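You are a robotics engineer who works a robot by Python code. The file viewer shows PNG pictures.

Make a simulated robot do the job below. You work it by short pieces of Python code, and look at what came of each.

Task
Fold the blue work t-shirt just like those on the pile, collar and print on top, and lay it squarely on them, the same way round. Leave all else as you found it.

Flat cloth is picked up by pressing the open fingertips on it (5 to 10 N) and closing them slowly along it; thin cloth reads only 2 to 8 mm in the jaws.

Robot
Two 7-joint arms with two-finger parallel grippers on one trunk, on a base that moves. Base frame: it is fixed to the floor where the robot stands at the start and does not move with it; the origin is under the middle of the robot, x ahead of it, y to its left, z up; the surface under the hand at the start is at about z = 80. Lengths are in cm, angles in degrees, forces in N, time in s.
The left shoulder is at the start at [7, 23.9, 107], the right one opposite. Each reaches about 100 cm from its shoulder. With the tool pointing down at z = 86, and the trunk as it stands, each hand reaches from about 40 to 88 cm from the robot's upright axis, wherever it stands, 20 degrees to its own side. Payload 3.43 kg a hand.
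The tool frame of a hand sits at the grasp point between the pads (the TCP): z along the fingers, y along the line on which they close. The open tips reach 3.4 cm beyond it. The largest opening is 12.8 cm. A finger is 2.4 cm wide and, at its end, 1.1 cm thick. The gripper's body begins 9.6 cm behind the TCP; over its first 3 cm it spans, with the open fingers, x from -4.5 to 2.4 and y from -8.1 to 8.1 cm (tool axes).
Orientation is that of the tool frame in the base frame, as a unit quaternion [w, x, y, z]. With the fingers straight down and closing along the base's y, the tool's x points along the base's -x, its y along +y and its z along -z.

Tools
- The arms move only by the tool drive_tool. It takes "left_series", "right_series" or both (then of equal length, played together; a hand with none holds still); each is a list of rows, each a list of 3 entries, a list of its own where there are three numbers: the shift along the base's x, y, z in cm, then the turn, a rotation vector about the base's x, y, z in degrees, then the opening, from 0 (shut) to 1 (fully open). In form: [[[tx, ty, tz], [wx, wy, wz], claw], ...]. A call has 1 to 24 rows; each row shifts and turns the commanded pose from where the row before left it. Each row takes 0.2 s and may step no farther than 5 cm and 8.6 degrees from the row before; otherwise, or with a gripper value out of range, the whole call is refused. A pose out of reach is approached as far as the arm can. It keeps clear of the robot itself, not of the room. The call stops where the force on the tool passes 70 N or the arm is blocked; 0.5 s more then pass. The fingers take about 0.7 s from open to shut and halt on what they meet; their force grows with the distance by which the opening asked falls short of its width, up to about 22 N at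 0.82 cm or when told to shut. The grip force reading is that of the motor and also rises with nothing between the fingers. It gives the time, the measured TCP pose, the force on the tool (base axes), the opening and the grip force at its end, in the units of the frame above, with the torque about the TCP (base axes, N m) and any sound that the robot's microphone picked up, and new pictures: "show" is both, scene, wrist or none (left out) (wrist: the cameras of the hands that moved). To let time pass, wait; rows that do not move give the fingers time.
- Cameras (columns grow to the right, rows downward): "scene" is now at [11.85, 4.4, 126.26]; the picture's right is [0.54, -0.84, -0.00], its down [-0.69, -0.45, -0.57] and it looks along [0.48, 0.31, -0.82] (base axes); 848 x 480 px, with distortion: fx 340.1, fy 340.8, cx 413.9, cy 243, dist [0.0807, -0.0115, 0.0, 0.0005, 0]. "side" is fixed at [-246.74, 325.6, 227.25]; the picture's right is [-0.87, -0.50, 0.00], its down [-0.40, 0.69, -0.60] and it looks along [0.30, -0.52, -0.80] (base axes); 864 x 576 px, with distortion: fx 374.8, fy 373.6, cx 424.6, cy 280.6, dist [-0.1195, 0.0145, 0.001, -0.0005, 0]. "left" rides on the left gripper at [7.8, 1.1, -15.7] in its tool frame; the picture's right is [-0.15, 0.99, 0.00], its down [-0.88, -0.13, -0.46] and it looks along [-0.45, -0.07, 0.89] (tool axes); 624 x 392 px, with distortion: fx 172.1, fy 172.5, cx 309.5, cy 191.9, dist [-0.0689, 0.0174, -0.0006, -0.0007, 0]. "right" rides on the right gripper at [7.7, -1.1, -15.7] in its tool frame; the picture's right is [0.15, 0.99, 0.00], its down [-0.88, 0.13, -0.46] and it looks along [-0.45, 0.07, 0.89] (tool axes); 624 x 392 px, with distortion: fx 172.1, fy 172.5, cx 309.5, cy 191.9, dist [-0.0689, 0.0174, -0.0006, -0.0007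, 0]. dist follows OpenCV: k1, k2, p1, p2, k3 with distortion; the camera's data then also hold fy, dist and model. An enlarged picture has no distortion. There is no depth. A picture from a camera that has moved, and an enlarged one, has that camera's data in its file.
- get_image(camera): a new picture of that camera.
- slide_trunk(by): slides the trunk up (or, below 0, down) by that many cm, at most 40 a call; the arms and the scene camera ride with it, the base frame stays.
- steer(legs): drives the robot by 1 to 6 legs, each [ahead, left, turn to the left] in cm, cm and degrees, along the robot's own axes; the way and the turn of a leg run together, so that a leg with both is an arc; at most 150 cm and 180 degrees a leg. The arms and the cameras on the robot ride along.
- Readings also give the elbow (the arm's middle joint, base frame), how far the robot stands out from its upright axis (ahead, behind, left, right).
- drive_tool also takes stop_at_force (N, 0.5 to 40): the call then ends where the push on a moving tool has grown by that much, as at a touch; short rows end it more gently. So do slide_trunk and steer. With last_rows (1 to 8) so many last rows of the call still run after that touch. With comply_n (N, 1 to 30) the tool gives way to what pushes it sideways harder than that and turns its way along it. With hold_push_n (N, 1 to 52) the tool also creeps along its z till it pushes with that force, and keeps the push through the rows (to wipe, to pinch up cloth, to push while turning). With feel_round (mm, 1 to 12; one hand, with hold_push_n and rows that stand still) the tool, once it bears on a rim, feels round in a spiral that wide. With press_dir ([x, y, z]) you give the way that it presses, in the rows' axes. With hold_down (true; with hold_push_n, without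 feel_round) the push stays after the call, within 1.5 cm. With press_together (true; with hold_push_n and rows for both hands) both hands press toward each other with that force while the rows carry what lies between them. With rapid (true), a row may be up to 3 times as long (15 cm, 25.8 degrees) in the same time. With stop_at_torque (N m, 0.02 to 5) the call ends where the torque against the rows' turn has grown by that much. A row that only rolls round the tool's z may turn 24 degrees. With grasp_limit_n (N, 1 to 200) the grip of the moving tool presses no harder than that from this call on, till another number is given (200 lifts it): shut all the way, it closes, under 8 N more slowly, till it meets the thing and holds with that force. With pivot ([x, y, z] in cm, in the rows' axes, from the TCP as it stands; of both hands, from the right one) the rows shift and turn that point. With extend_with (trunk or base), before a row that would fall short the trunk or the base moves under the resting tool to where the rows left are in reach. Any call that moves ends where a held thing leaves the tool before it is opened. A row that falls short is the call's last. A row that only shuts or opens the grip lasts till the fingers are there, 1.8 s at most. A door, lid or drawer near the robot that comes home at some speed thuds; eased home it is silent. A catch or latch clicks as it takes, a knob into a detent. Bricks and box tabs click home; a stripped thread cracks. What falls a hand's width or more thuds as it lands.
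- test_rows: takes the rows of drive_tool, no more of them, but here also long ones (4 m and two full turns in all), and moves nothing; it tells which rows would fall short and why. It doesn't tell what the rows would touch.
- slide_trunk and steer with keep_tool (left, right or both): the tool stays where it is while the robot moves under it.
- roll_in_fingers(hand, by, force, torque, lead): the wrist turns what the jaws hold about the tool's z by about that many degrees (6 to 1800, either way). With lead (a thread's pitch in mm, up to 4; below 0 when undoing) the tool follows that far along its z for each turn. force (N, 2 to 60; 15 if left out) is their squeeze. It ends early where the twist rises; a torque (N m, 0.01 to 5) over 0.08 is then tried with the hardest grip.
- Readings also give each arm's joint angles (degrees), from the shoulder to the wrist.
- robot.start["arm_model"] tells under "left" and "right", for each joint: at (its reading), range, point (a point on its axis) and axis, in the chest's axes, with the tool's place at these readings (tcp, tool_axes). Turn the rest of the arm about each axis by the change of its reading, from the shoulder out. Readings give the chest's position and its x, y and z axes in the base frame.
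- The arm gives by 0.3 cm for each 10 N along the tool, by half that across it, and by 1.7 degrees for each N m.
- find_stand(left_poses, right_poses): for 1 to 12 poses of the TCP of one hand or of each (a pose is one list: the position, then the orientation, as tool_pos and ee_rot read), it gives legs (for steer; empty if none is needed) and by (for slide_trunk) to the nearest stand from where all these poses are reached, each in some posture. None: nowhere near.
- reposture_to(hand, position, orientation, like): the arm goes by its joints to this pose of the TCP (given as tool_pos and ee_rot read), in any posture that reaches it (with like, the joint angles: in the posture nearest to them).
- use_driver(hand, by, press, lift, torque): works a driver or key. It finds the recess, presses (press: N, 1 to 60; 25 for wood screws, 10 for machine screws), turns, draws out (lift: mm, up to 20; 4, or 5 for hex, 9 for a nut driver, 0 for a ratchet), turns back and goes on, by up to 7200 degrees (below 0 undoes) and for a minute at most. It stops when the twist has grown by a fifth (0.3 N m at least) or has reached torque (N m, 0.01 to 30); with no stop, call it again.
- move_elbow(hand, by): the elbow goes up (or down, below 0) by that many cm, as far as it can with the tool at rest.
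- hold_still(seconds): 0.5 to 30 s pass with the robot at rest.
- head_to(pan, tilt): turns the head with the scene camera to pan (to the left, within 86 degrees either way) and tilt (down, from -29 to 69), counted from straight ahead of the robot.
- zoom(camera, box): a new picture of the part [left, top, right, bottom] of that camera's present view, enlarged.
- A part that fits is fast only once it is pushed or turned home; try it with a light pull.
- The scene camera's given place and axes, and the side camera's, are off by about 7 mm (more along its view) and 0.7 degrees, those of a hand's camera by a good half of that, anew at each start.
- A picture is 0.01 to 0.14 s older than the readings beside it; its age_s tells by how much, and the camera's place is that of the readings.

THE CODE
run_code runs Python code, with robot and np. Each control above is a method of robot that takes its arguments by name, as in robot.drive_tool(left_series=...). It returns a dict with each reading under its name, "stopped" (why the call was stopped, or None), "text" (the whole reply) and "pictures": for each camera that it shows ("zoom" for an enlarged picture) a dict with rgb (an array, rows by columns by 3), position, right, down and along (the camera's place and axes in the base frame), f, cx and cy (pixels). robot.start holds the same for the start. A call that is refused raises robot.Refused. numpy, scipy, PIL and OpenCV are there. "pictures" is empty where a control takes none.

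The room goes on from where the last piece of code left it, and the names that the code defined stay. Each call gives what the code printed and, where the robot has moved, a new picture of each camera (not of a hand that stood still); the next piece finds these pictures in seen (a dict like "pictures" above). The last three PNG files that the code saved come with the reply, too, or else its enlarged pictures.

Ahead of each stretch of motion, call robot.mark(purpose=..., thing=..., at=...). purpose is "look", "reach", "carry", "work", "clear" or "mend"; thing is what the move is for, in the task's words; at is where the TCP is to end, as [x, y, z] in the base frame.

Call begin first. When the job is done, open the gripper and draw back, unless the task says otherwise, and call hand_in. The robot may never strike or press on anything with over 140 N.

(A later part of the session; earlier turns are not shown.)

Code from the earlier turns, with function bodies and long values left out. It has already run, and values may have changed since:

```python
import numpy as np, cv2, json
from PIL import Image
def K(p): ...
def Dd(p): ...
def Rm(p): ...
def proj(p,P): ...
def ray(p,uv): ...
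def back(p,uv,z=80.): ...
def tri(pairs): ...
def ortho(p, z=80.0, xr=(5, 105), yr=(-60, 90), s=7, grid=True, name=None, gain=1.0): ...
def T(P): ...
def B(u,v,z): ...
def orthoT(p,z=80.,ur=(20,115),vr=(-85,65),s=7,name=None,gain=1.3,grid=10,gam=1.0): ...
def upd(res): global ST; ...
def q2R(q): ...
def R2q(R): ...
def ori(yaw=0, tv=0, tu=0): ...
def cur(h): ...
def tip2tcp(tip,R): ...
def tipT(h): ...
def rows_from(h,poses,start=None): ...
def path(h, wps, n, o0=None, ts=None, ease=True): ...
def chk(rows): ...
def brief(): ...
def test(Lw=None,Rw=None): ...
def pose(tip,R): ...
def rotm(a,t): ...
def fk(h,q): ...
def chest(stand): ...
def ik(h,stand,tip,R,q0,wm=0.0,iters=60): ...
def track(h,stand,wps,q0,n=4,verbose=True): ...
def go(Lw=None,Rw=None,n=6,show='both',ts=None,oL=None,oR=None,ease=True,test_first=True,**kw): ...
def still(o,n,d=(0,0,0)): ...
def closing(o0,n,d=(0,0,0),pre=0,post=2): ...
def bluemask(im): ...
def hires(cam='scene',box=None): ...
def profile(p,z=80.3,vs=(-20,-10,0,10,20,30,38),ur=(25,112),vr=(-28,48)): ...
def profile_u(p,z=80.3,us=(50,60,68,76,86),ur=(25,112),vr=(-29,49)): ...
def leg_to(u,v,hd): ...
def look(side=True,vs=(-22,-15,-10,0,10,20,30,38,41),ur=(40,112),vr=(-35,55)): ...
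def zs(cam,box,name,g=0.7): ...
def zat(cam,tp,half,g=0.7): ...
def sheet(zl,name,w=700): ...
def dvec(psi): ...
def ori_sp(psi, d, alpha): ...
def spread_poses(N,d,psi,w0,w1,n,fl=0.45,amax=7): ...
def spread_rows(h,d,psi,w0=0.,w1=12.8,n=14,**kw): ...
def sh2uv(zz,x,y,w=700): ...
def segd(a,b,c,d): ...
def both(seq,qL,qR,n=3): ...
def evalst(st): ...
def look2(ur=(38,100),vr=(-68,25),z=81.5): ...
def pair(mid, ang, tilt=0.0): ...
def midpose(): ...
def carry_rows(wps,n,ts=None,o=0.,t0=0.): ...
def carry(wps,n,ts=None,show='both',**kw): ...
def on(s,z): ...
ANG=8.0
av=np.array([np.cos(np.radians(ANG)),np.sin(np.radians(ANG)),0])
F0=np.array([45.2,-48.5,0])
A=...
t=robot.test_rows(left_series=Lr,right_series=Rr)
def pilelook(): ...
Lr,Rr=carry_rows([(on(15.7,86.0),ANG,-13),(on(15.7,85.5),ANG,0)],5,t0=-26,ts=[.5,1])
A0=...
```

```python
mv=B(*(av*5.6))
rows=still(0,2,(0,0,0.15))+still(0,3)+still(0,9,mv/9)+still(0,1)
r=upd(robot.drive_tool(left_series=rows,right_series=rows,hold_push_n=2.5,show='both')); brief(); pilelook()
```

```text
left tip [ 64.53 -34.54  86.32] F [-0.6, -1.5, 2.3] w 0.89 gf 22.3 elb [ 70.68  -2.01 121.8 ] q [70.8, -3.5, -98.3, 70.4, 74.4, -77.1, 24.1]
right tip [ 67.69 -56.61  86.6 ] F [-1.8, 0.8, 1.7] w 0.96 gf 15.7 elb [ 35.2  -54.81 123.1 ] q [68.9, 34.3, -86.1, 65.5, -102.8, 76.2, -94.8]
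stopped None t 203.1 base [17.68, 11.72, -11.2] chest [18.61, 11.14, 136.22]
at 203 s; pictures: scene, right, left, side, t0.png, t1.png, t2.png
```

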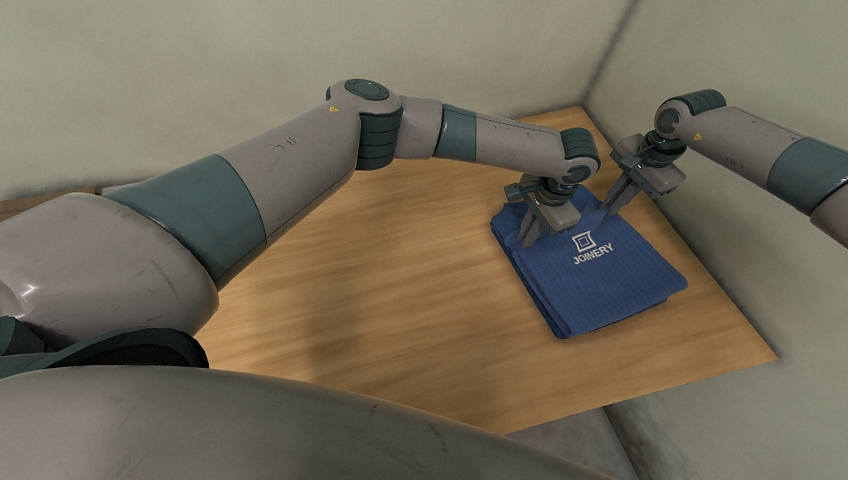

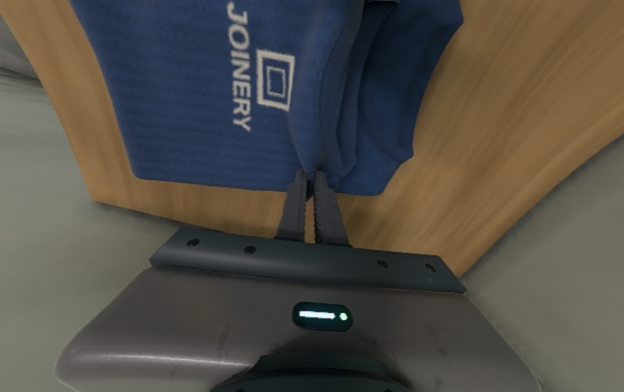

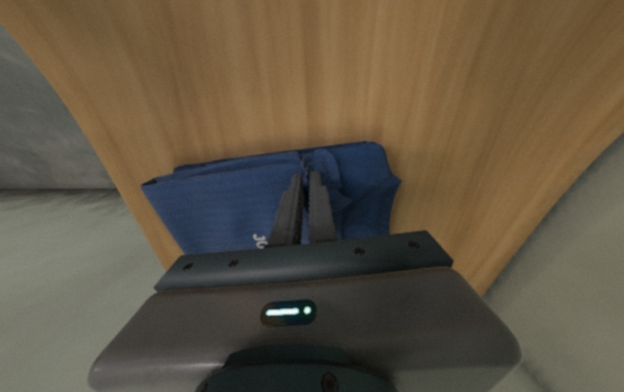

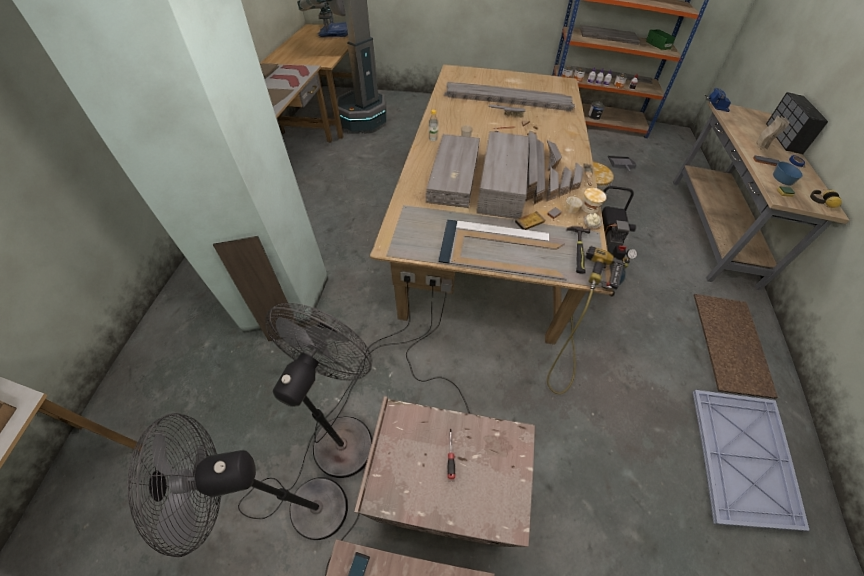

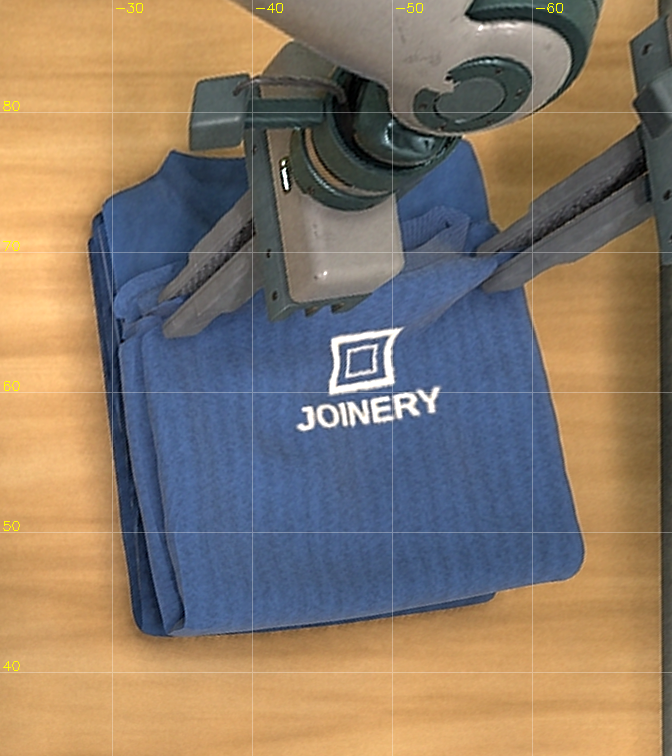

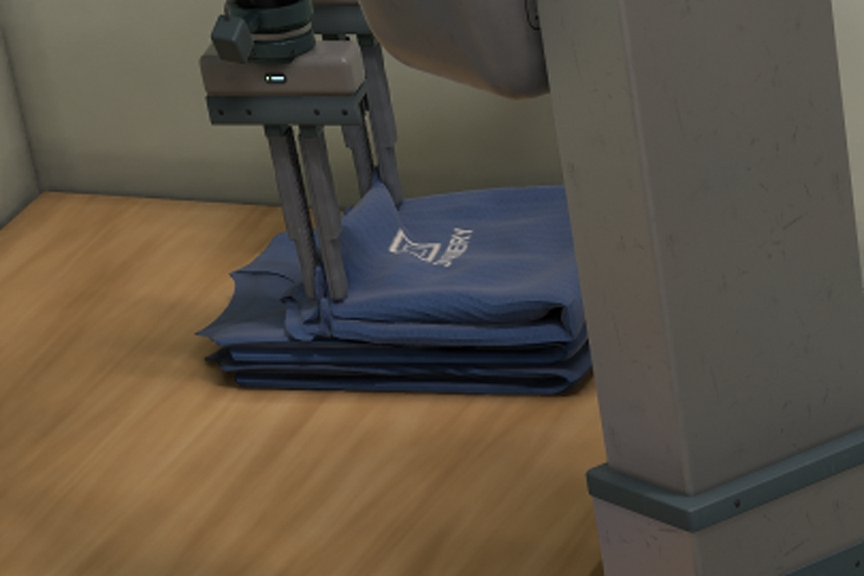

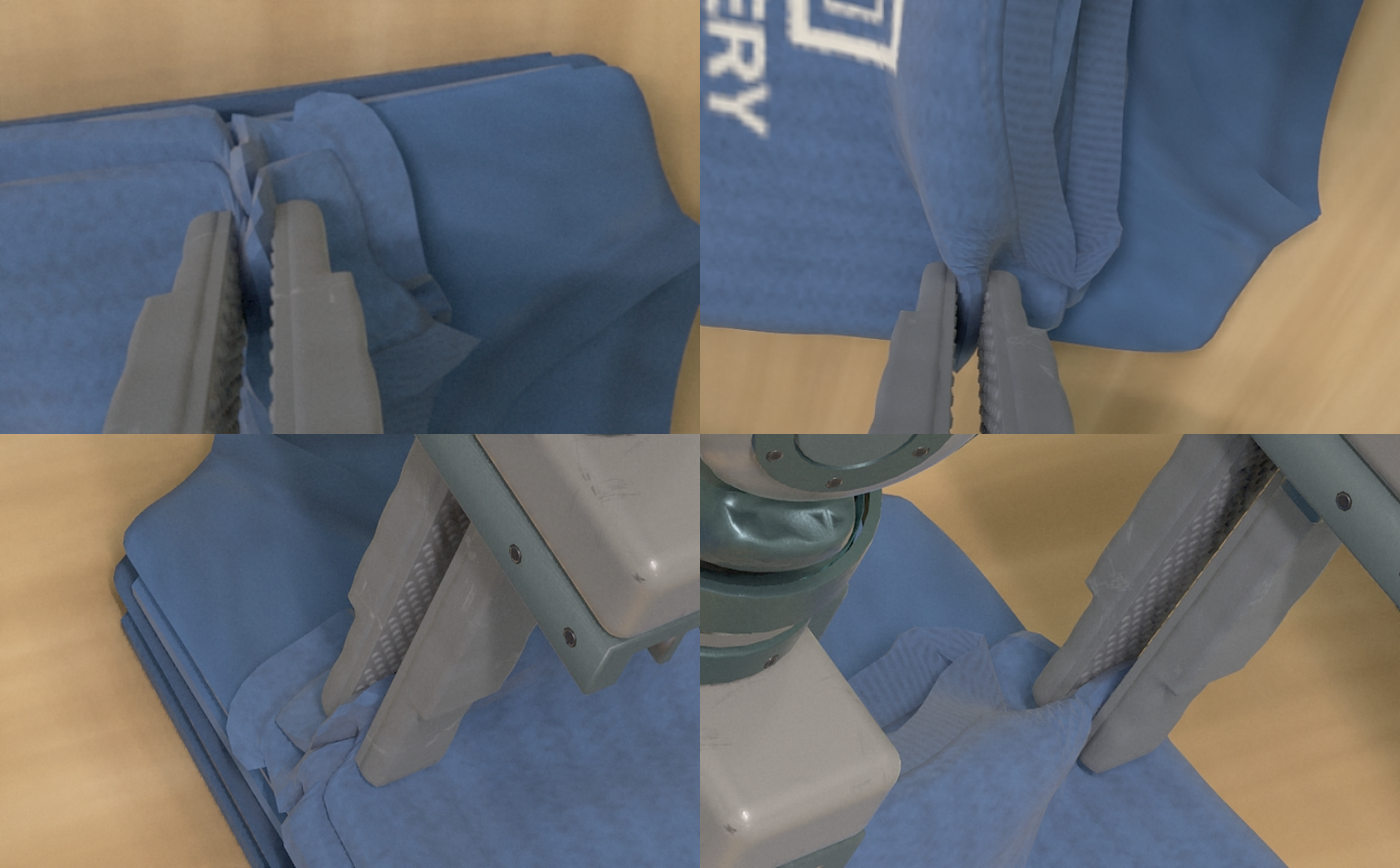

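```python
n=14; rows=[]
for i in range(1,n+1):
    rows.append([[float(x) for x in B(*(av*3.9/n))],[0,0,0],(0.95+(7.7-0.95)*i/n)/12.8])
rows+=still(7.7,2)
r=upd(robot.drive_tool(left_series=rows,right_series=rows,hold_push_n=4,show='both')); brief(); pilelook()
```

```text
left tip [ 68.38 -34.05  85.56] F [-0.7, 0.0, 1.8] w 7.73 gf 0.5 elb [ 71.15  -1.22 121.6 ] q [70.5, -2.4, -97.3, 65.5, 75.3, -76.4, 17.9]
right tip [ 71.55 -56.17  85.92] F [-1.0, 0.1, 1.1] w 7.73 gf 0.2 elb [ 39.18 -52.03 122.6 ] q [69.4, 27.7, -85.8, 55.1, -102.2, 75.7, -98.9]
stopped None t 206.9 base [17.68, 11.72, -11.2] chest [18.66, 11.17, 136.22]
at 207 s; pictures: scene, right, left, side, t0.png, t1.png, t2.png
```

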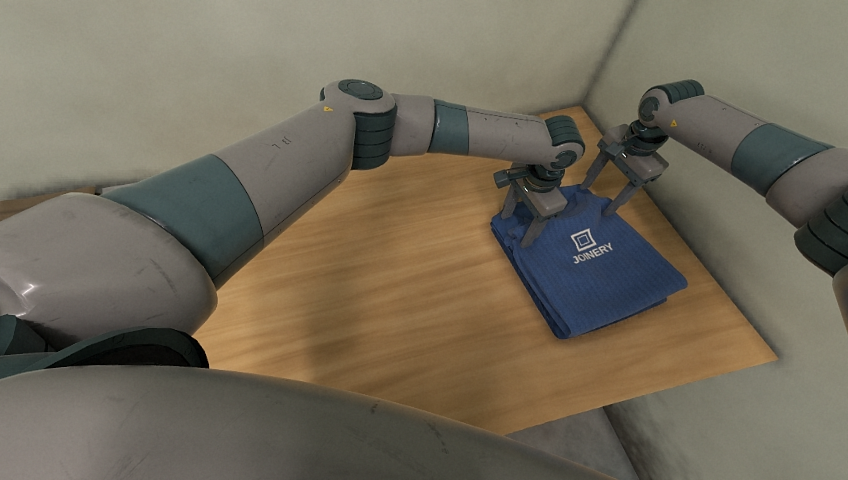

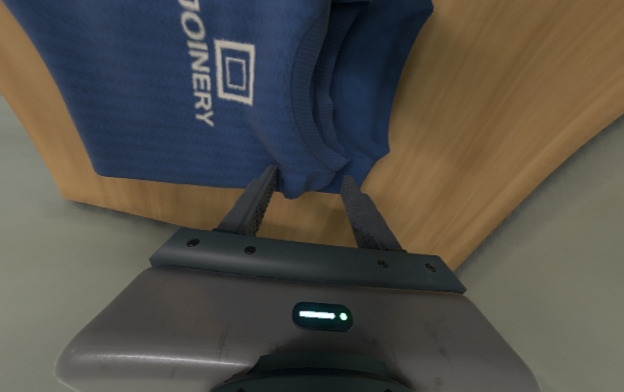

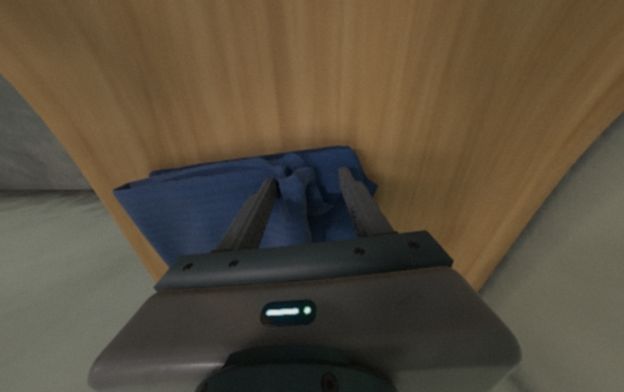

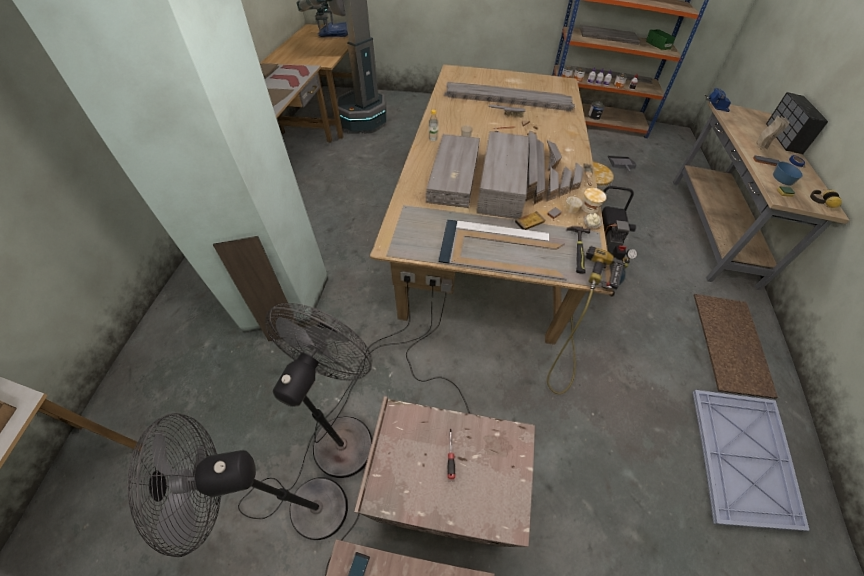

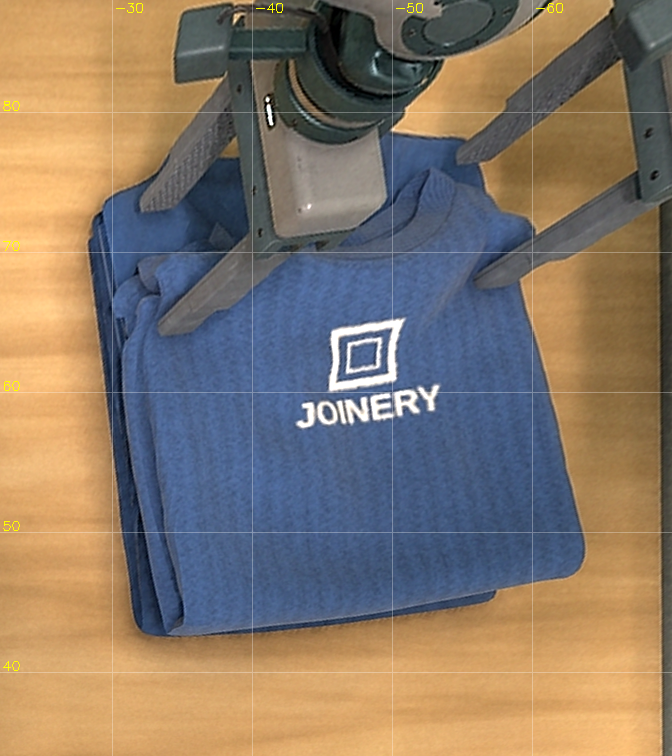

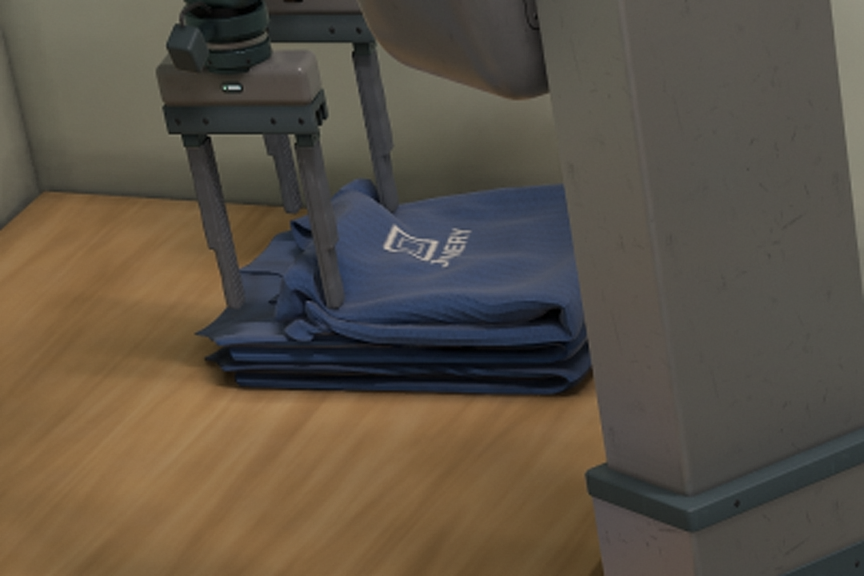

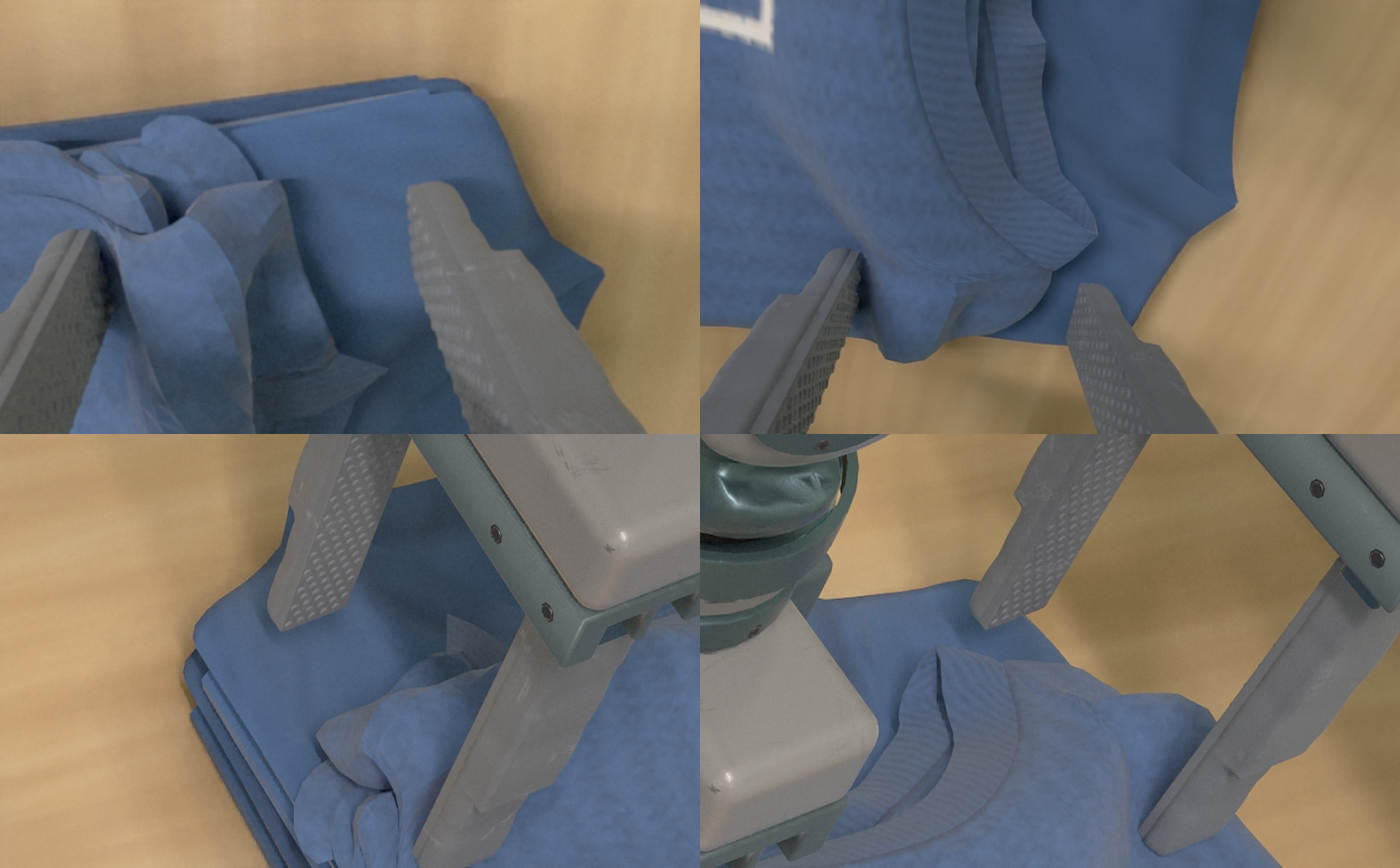

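```python
bv=np.array([-av[1],av[0],0])
def at(s,b,z): return F0+s*av+b*bv+[0,0,z]
def sb(p): d=np.array(p)-F0; return np.round([d@av,d@bv,p[2]],2)
psP=ANG-90; RP=ori_sp(psP,av,7)
robot.mark(purpose='work',thing='collar end of the blue t-shirt on the pile, smoothed flat',at=list(tip2tcp(B(*at(22,10.5,85)),RP)))
L0=tipT('left'); Rt0=tipT('right')
r=go([(L0+[0,0,4],cur('left')[1],7.7),(at(16,10.3,90),RP,0)],[(Rt0+[0,0,4],cur('right')[1],7.7),(at(16,-10.6,90),RP,0)],n=9,ts=[.4,1])
S,Zz=look2(ur=(34,88),vr=(-70,-22),z=84.5)
c=robot.zoom(camera='side',box=[315,20,351,44])['pictures']['zoom']; Image.fromarray(np.clip((c['rgb']/255.)**.7*280,0,255).astype(np.uint8)).save('t1.png')
A=[zat('left',at(24,9,85),70),zat('right',at(24,-4,85),130),zat('scene',at(24,10,85),45),zat('scene',at(24,-8,85),45)]
sheet(A,'t2.png')
```

```text
left tip [ 59.65 -36.03  89.95] F [0.5, 0.7, -0.3] w 0.0 gf 17.1 elb [ 68.85  -5.3  124.  ] q [73.8, -8.7, -100.1, 77.4, 69.7, -83.2, 37.0]
right tip [ 62.57 -56.73  89.98] F [-0.4, 0.0, -0.1] w 0.0 gf 17.1 elb [ 26.06 -59.15 124.7 ] q [67.5, 47.9, -83.9, 86.1, -104.8, 71.1, -88.2]
stopped None t 209.3 base [17.68, 11.72, -11.2] chest [18.57, 11.03, 136.19]
at 209 s; pictures: scene, right, left, side, t0.png, t1.png, t2.png
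```

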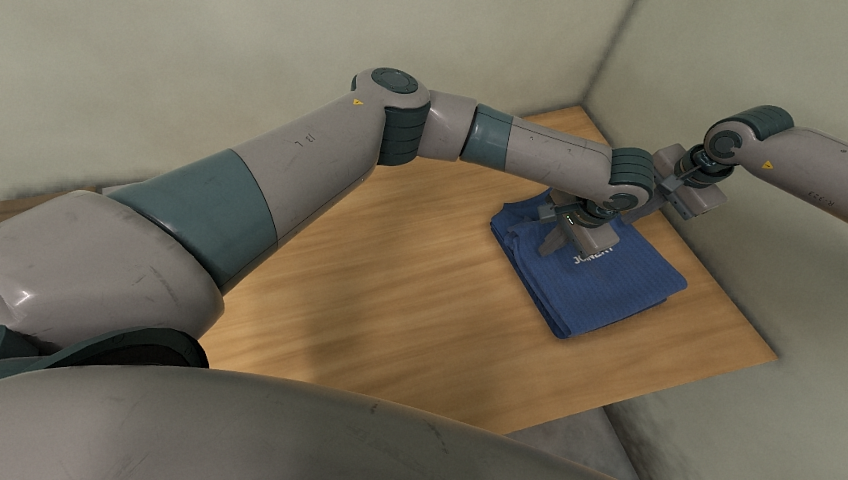

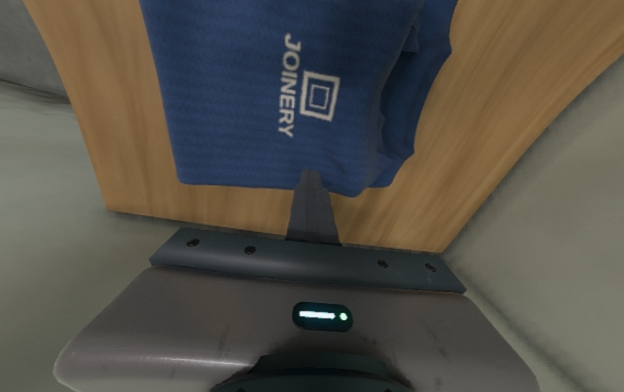

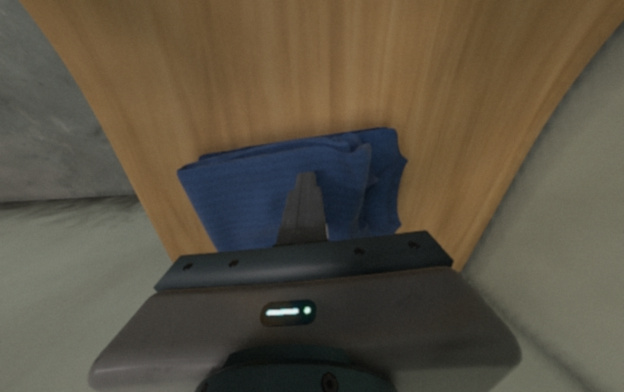

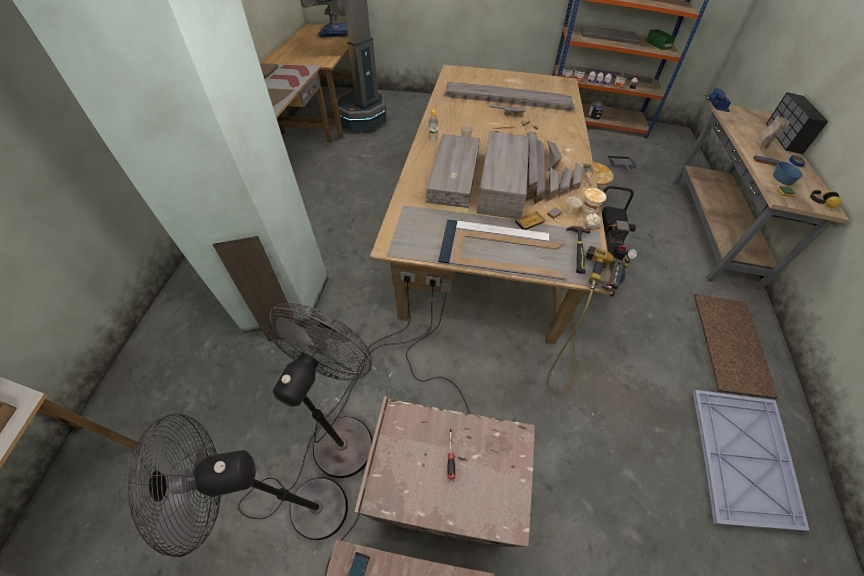

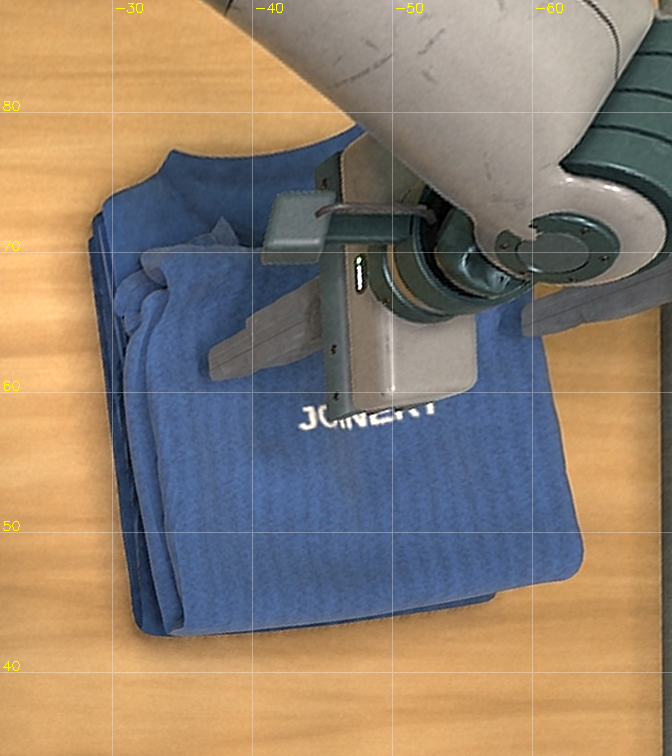

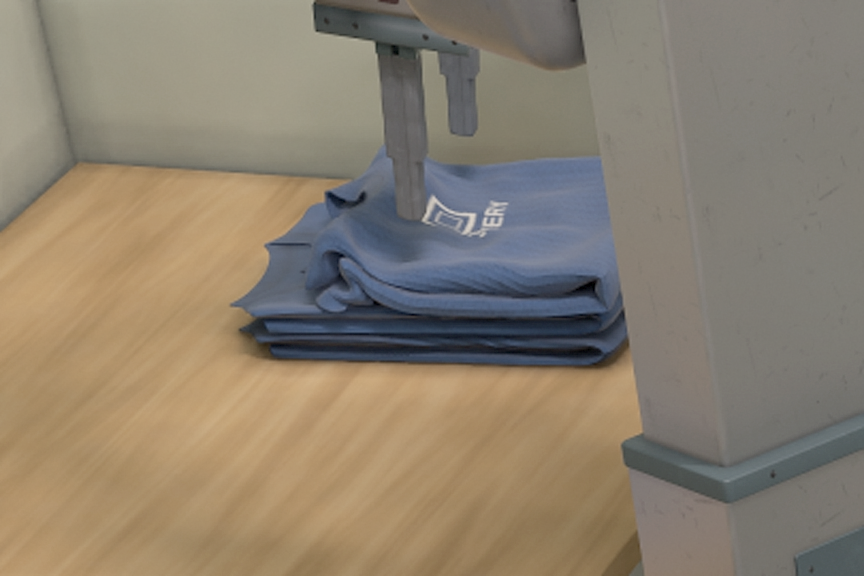

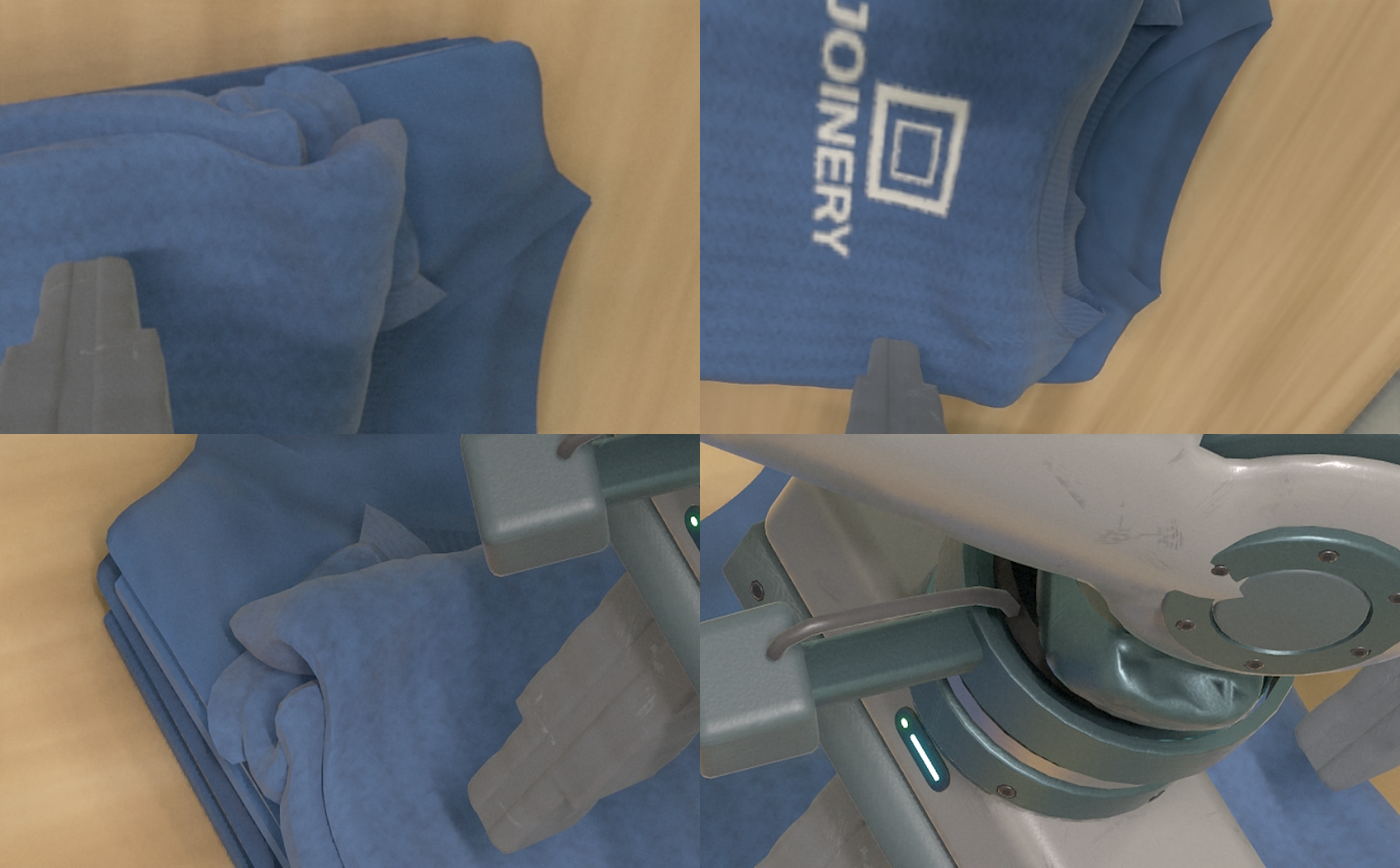

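```python
import inspect
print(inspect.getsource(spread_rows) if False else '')
try:
    brief()
except Exception as e:
    print(e)
look2(ur=(34,88),vr=(-70,-22),z=84.5)
```

```text
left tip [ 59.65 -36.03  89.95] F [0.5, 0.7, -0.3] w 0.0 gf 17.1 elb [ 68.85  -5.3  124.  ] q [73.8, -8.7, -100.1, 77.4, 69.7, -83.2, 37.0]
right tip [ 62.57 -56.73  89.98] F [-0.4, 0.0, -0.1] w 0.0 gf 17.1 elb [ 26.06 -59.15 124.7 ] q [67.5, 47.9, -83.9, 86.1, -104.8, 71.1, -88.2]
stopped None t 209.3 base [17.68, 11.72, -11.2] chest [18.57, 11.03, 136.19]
at 209 s; pictures: t0.png, t1.png
```

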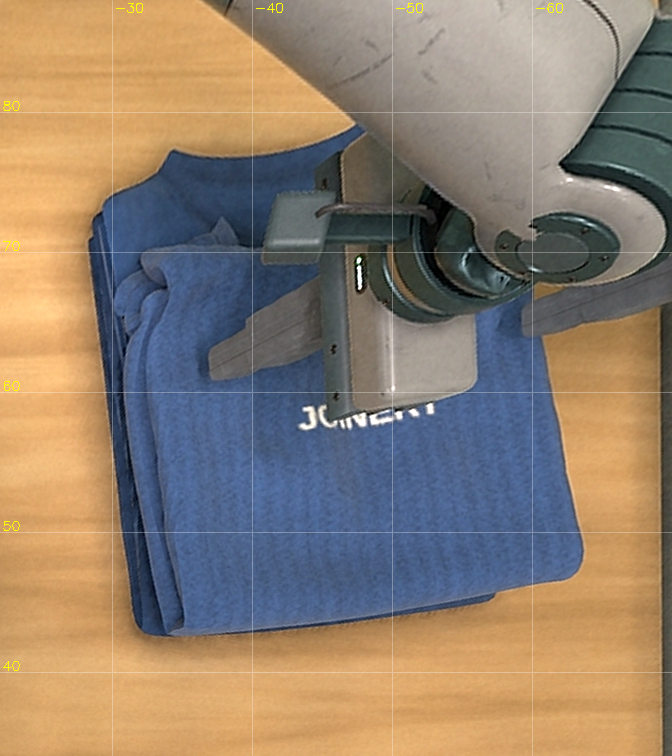

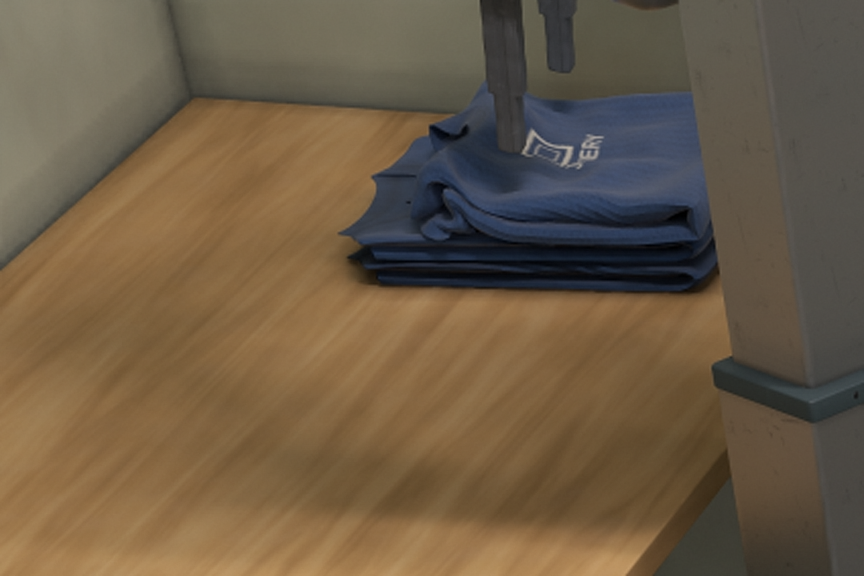

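```python
from PIL import Image
pl=robot.get_image(camera='left')['pictures']['left']; pr=robot.get_image(camera='right')['pictures']['right']
im=np.vstack([pl['rgb'],pr['rgb']])
Image.fromarray(im).resize((1248,1568),Image.LANCZOS).save('h.png')
z=robot.zoom(camera='side',box=[318,24,340,39])['pictures']['zoom']
Image.fromarray(z['rgb']).save('s.png')
print(pl['position'],pl['along'],pr['position'],pr['along'])
```

```text
[ 63.43  -8.84 109.01] [ 0.24   -0.3875 -0.89  ] [ 70.58 -28.67 108.83] [ 0.3601 -0.3228 -0.8753]
at 209 s; pictures: h.png, s.png
```

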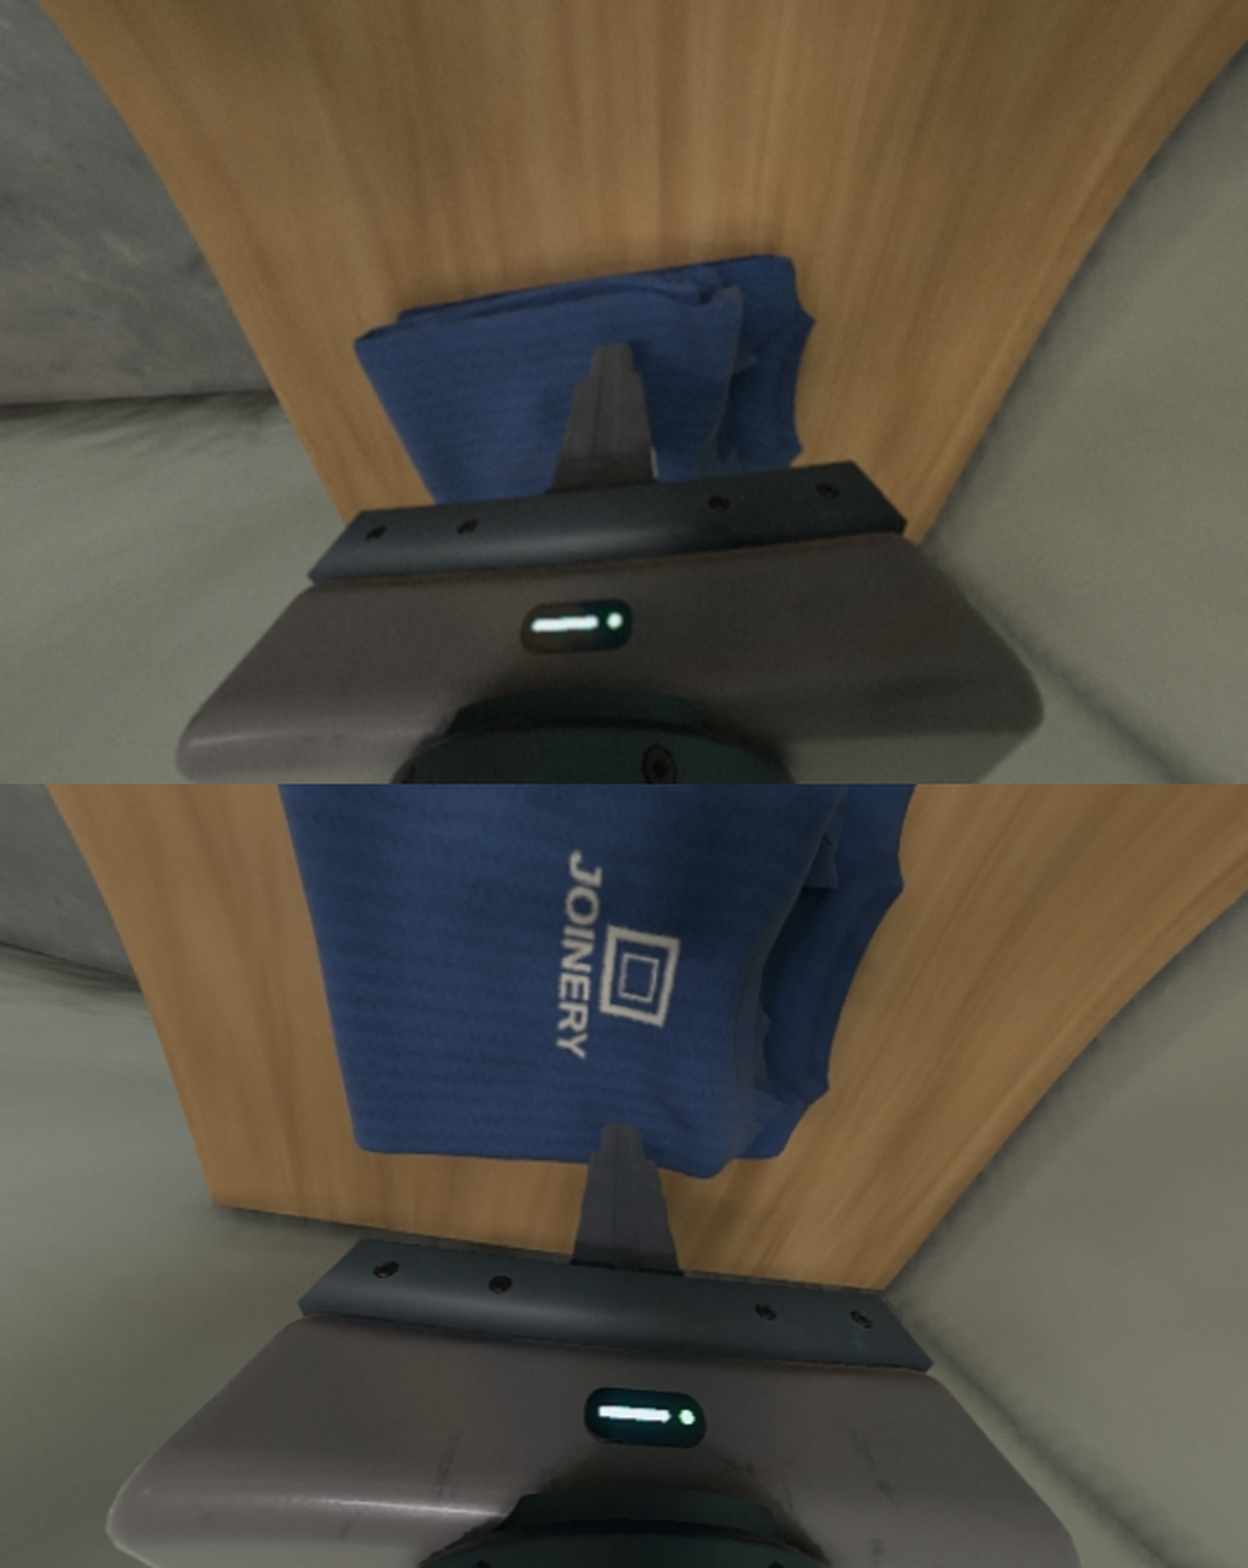

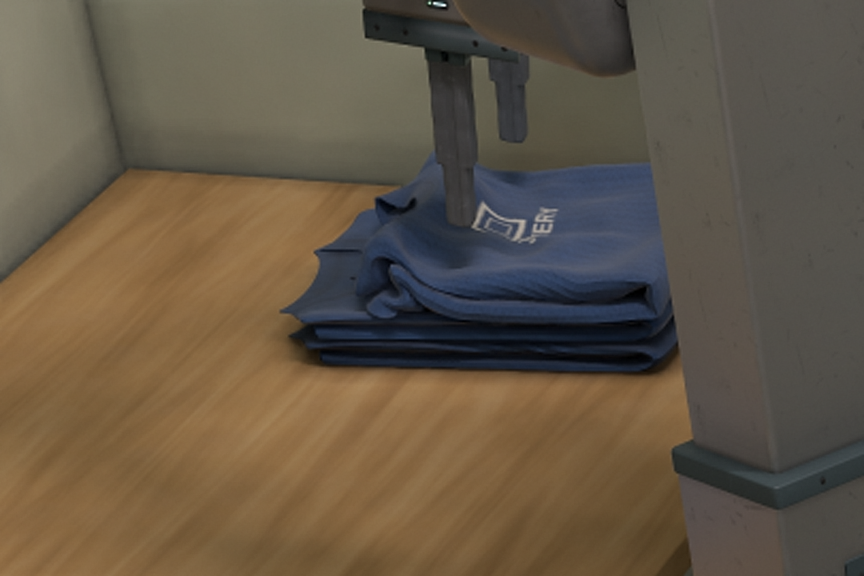

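```python
tgt=at(17.5,10.3,85.8)
robot.mark(purpose='work',thing='blue work t-shirt: collar end smoothed flat on the pile',at=list(B(*at(24,10.3,88.4))))
go([(at(17.5,10.3,85.8),RP,0)],[(at(17.5,-10.6,85.8),RP,0)],5)
brief()
upd(robot.drive_tool(left_series=still(0,7),right_series=still(0,7),hold_push_n=8))
brief()
look2(ur=(34,88),vr=(-70,-22),z=84.5)
```

```text
left tip [ 61.11 -35.93  85.83] F [-0.4, 0.1, -0.5] w 0.0 gf 17.3 elb [ 68.15  -4.86 121.6 ] q [70.5, -8.7, -101.6, 72.6, 67.4, -80.0, 33.7]
right tip [ 63.98 -56.59  85.8 ] F [-0.1, 0.3, 0.3] w 0.0 gf 17.2 elb [ 27.99 -57.79 122.5 ] q [64.9, 44.2, -84.6, 80.0, -106.2, 68.0, -90.0]
stopped None t 210.9 base [17.68, 11.72, -11.2] chest [18.64, 11.09, 136.19]
left tip [ 61.11 -35.93  85.83] F [-0.4, 0.1, -0.5] w 0.0 gf 17.3 elb [ 68.15  -4.86 121.6 ] q [70.5, -8.7, -101.6, 72.6, 67.4, -80.0, 33.7]
right tip [ 63.98 -56.59  85.8 ] F [-0.1, 0.3, 0.3] w 0.0 gf 17.2 elb [ 27.99 -57.79 122.5 ] q [64.9, 44.2, -84.6, 80.0, -106.2, 68.0, -90.0]
stopped None t 210.9 base [17.68, 11.72, -11.2] chest [18.64, 11.09, 136.19]
left tip [ 61.18 -35.91  84.89] F [-0.5, -0.2, 6.8] w 0.0 gf 17.9 elb [ 67.68  -5.02 121.  ] q [69.6, -9.2, -101.9, 70.8, 67.0, -79.5, 32.6]
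right tip [ 64.05 -56.56  84.96] F [0.1, -0.2, 6.3] w 0.0 gf 18.0 elb [ 28.27 -57.57 122.1 ] q [64.3, 43.6, -84.7, 78.7, -106.4, 67.2, -90.5]
stopped None t 212.5 base [17.68, 11.72, -11.2] chest [18.49, 11.16, 136.2]
at 213 s; pictures: scene, right, left, side, t0.png, t1.png
```

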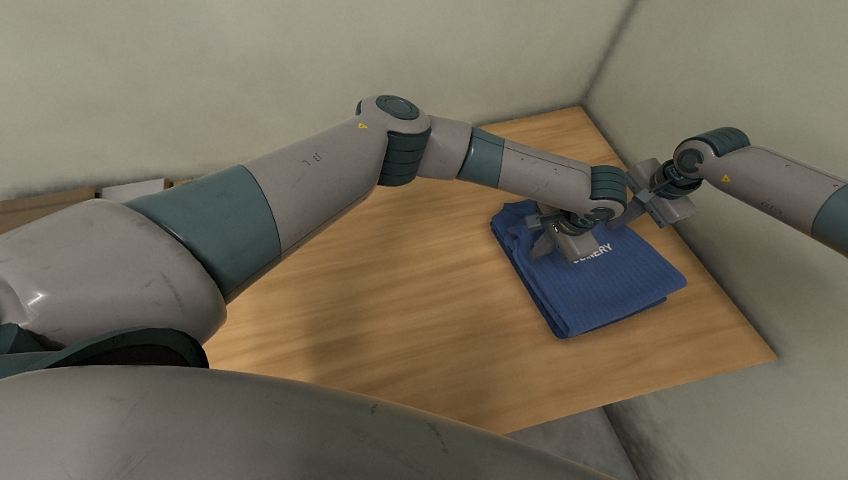

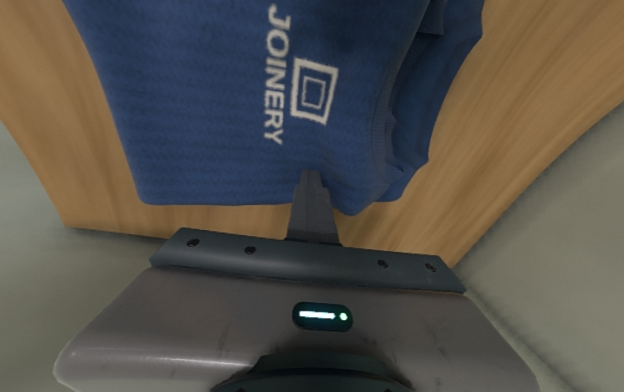

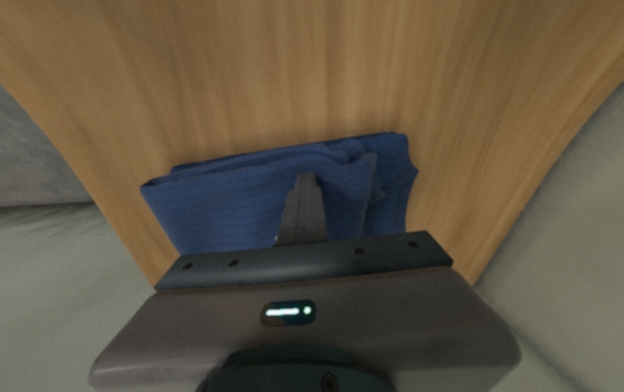

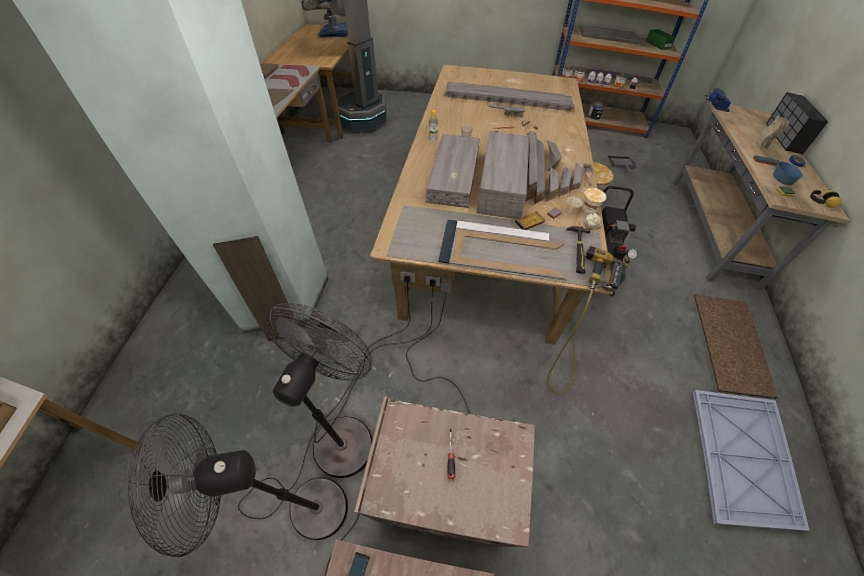

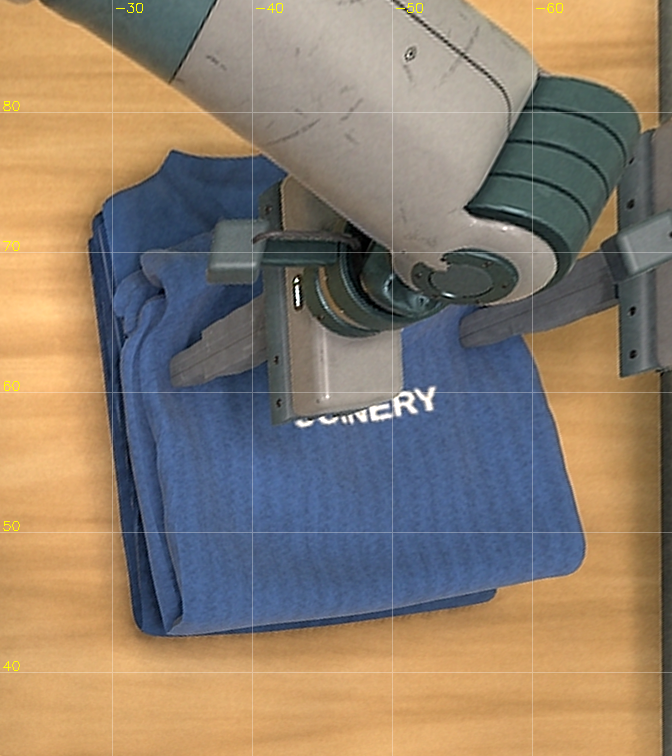

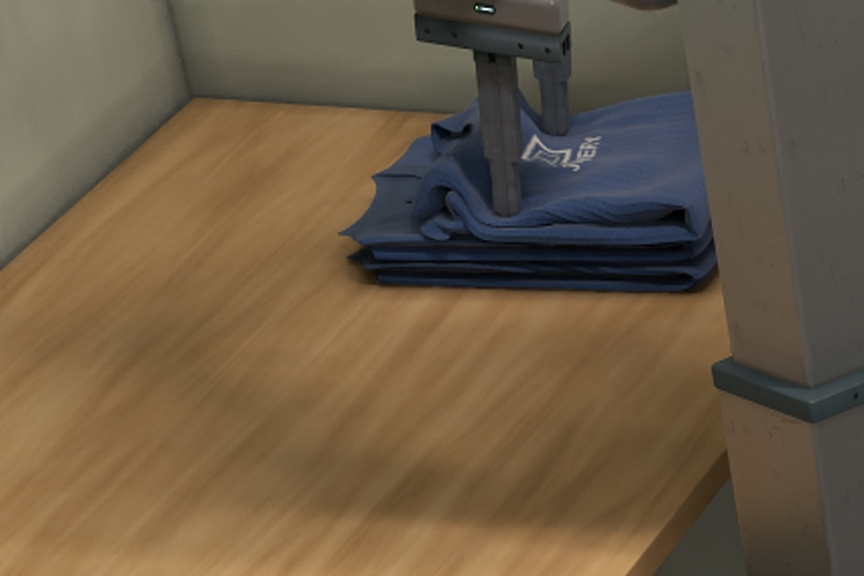

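```python
Lr=spread_rows('left',av,psP,0,7.0,9,fl=0.45,amax=7)
Rr=spread_rows('right',av,psP,0,7.0,9,fl=0.45,amax=7)
print(np.round(np.array([r[0]+r[1]+[r[2]] for r in Lr]),2))
print(robot.test_rows(left_series=Lr,right_series=Rr)['text'][:400])
upd(robot.drive_tool(left_series=Lr,right_series=Rr,hold_push_n=7))
brief()
look2(ur=(34,88),vr=(-70,-22),z=84.5)
```

```text
[[ 0.35  0.17  0.05  0.    0.    0.    0.06]
 [ 0.35  0.17  0.05  0.    0.    0.    0.12]
 [ 0.35  0.17  0.05  0.    0.    0.    0.18]
 [ 0.39  0.2   0.02 -0.38  0.78 -0.    0.24]
 [ 0.4   0.2   0.01 -0.43  0.86  0.    0.3 ]
 [ 0.39  0.19  0.   -0.31  0.63 -0.    0.36]
 [ 0.38  0.19  0.   -0.24  0.48  0.    0.43]
 [ 0.37  0.18  0.   -0.19  0.38  0.    0.49]
 [ 0.37  0.18  0.   -0.15  0.3   0.    0.55]]
every row is in reach
left tip [ 64.49 -35.47  85.17] F [-1.5, -1.1, 5.0] w 6.99 gf 0.2 elb [ 69.32  -3.25 121.1 ] q [69.7, -6.0, -99.0, 68.2, 70.3, -77.8, 25.5]
right tip [ 67.45 -56.14  85.19] F [-2.7, -0.7, 5.5] w 6.92 gf 0.0 elb [ 33.43 -55.38 122.1 ] q [66.7, 36.3, -85.3, 68.9, -104.4, 71.8, -93.5]
stopped None t 215.2 base [17.68, 11.72, -11.2] chest [18.51, 11.16, 136.19]
at 216 s; pictures: scene, right, left, side, t0.png, t1.png
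```

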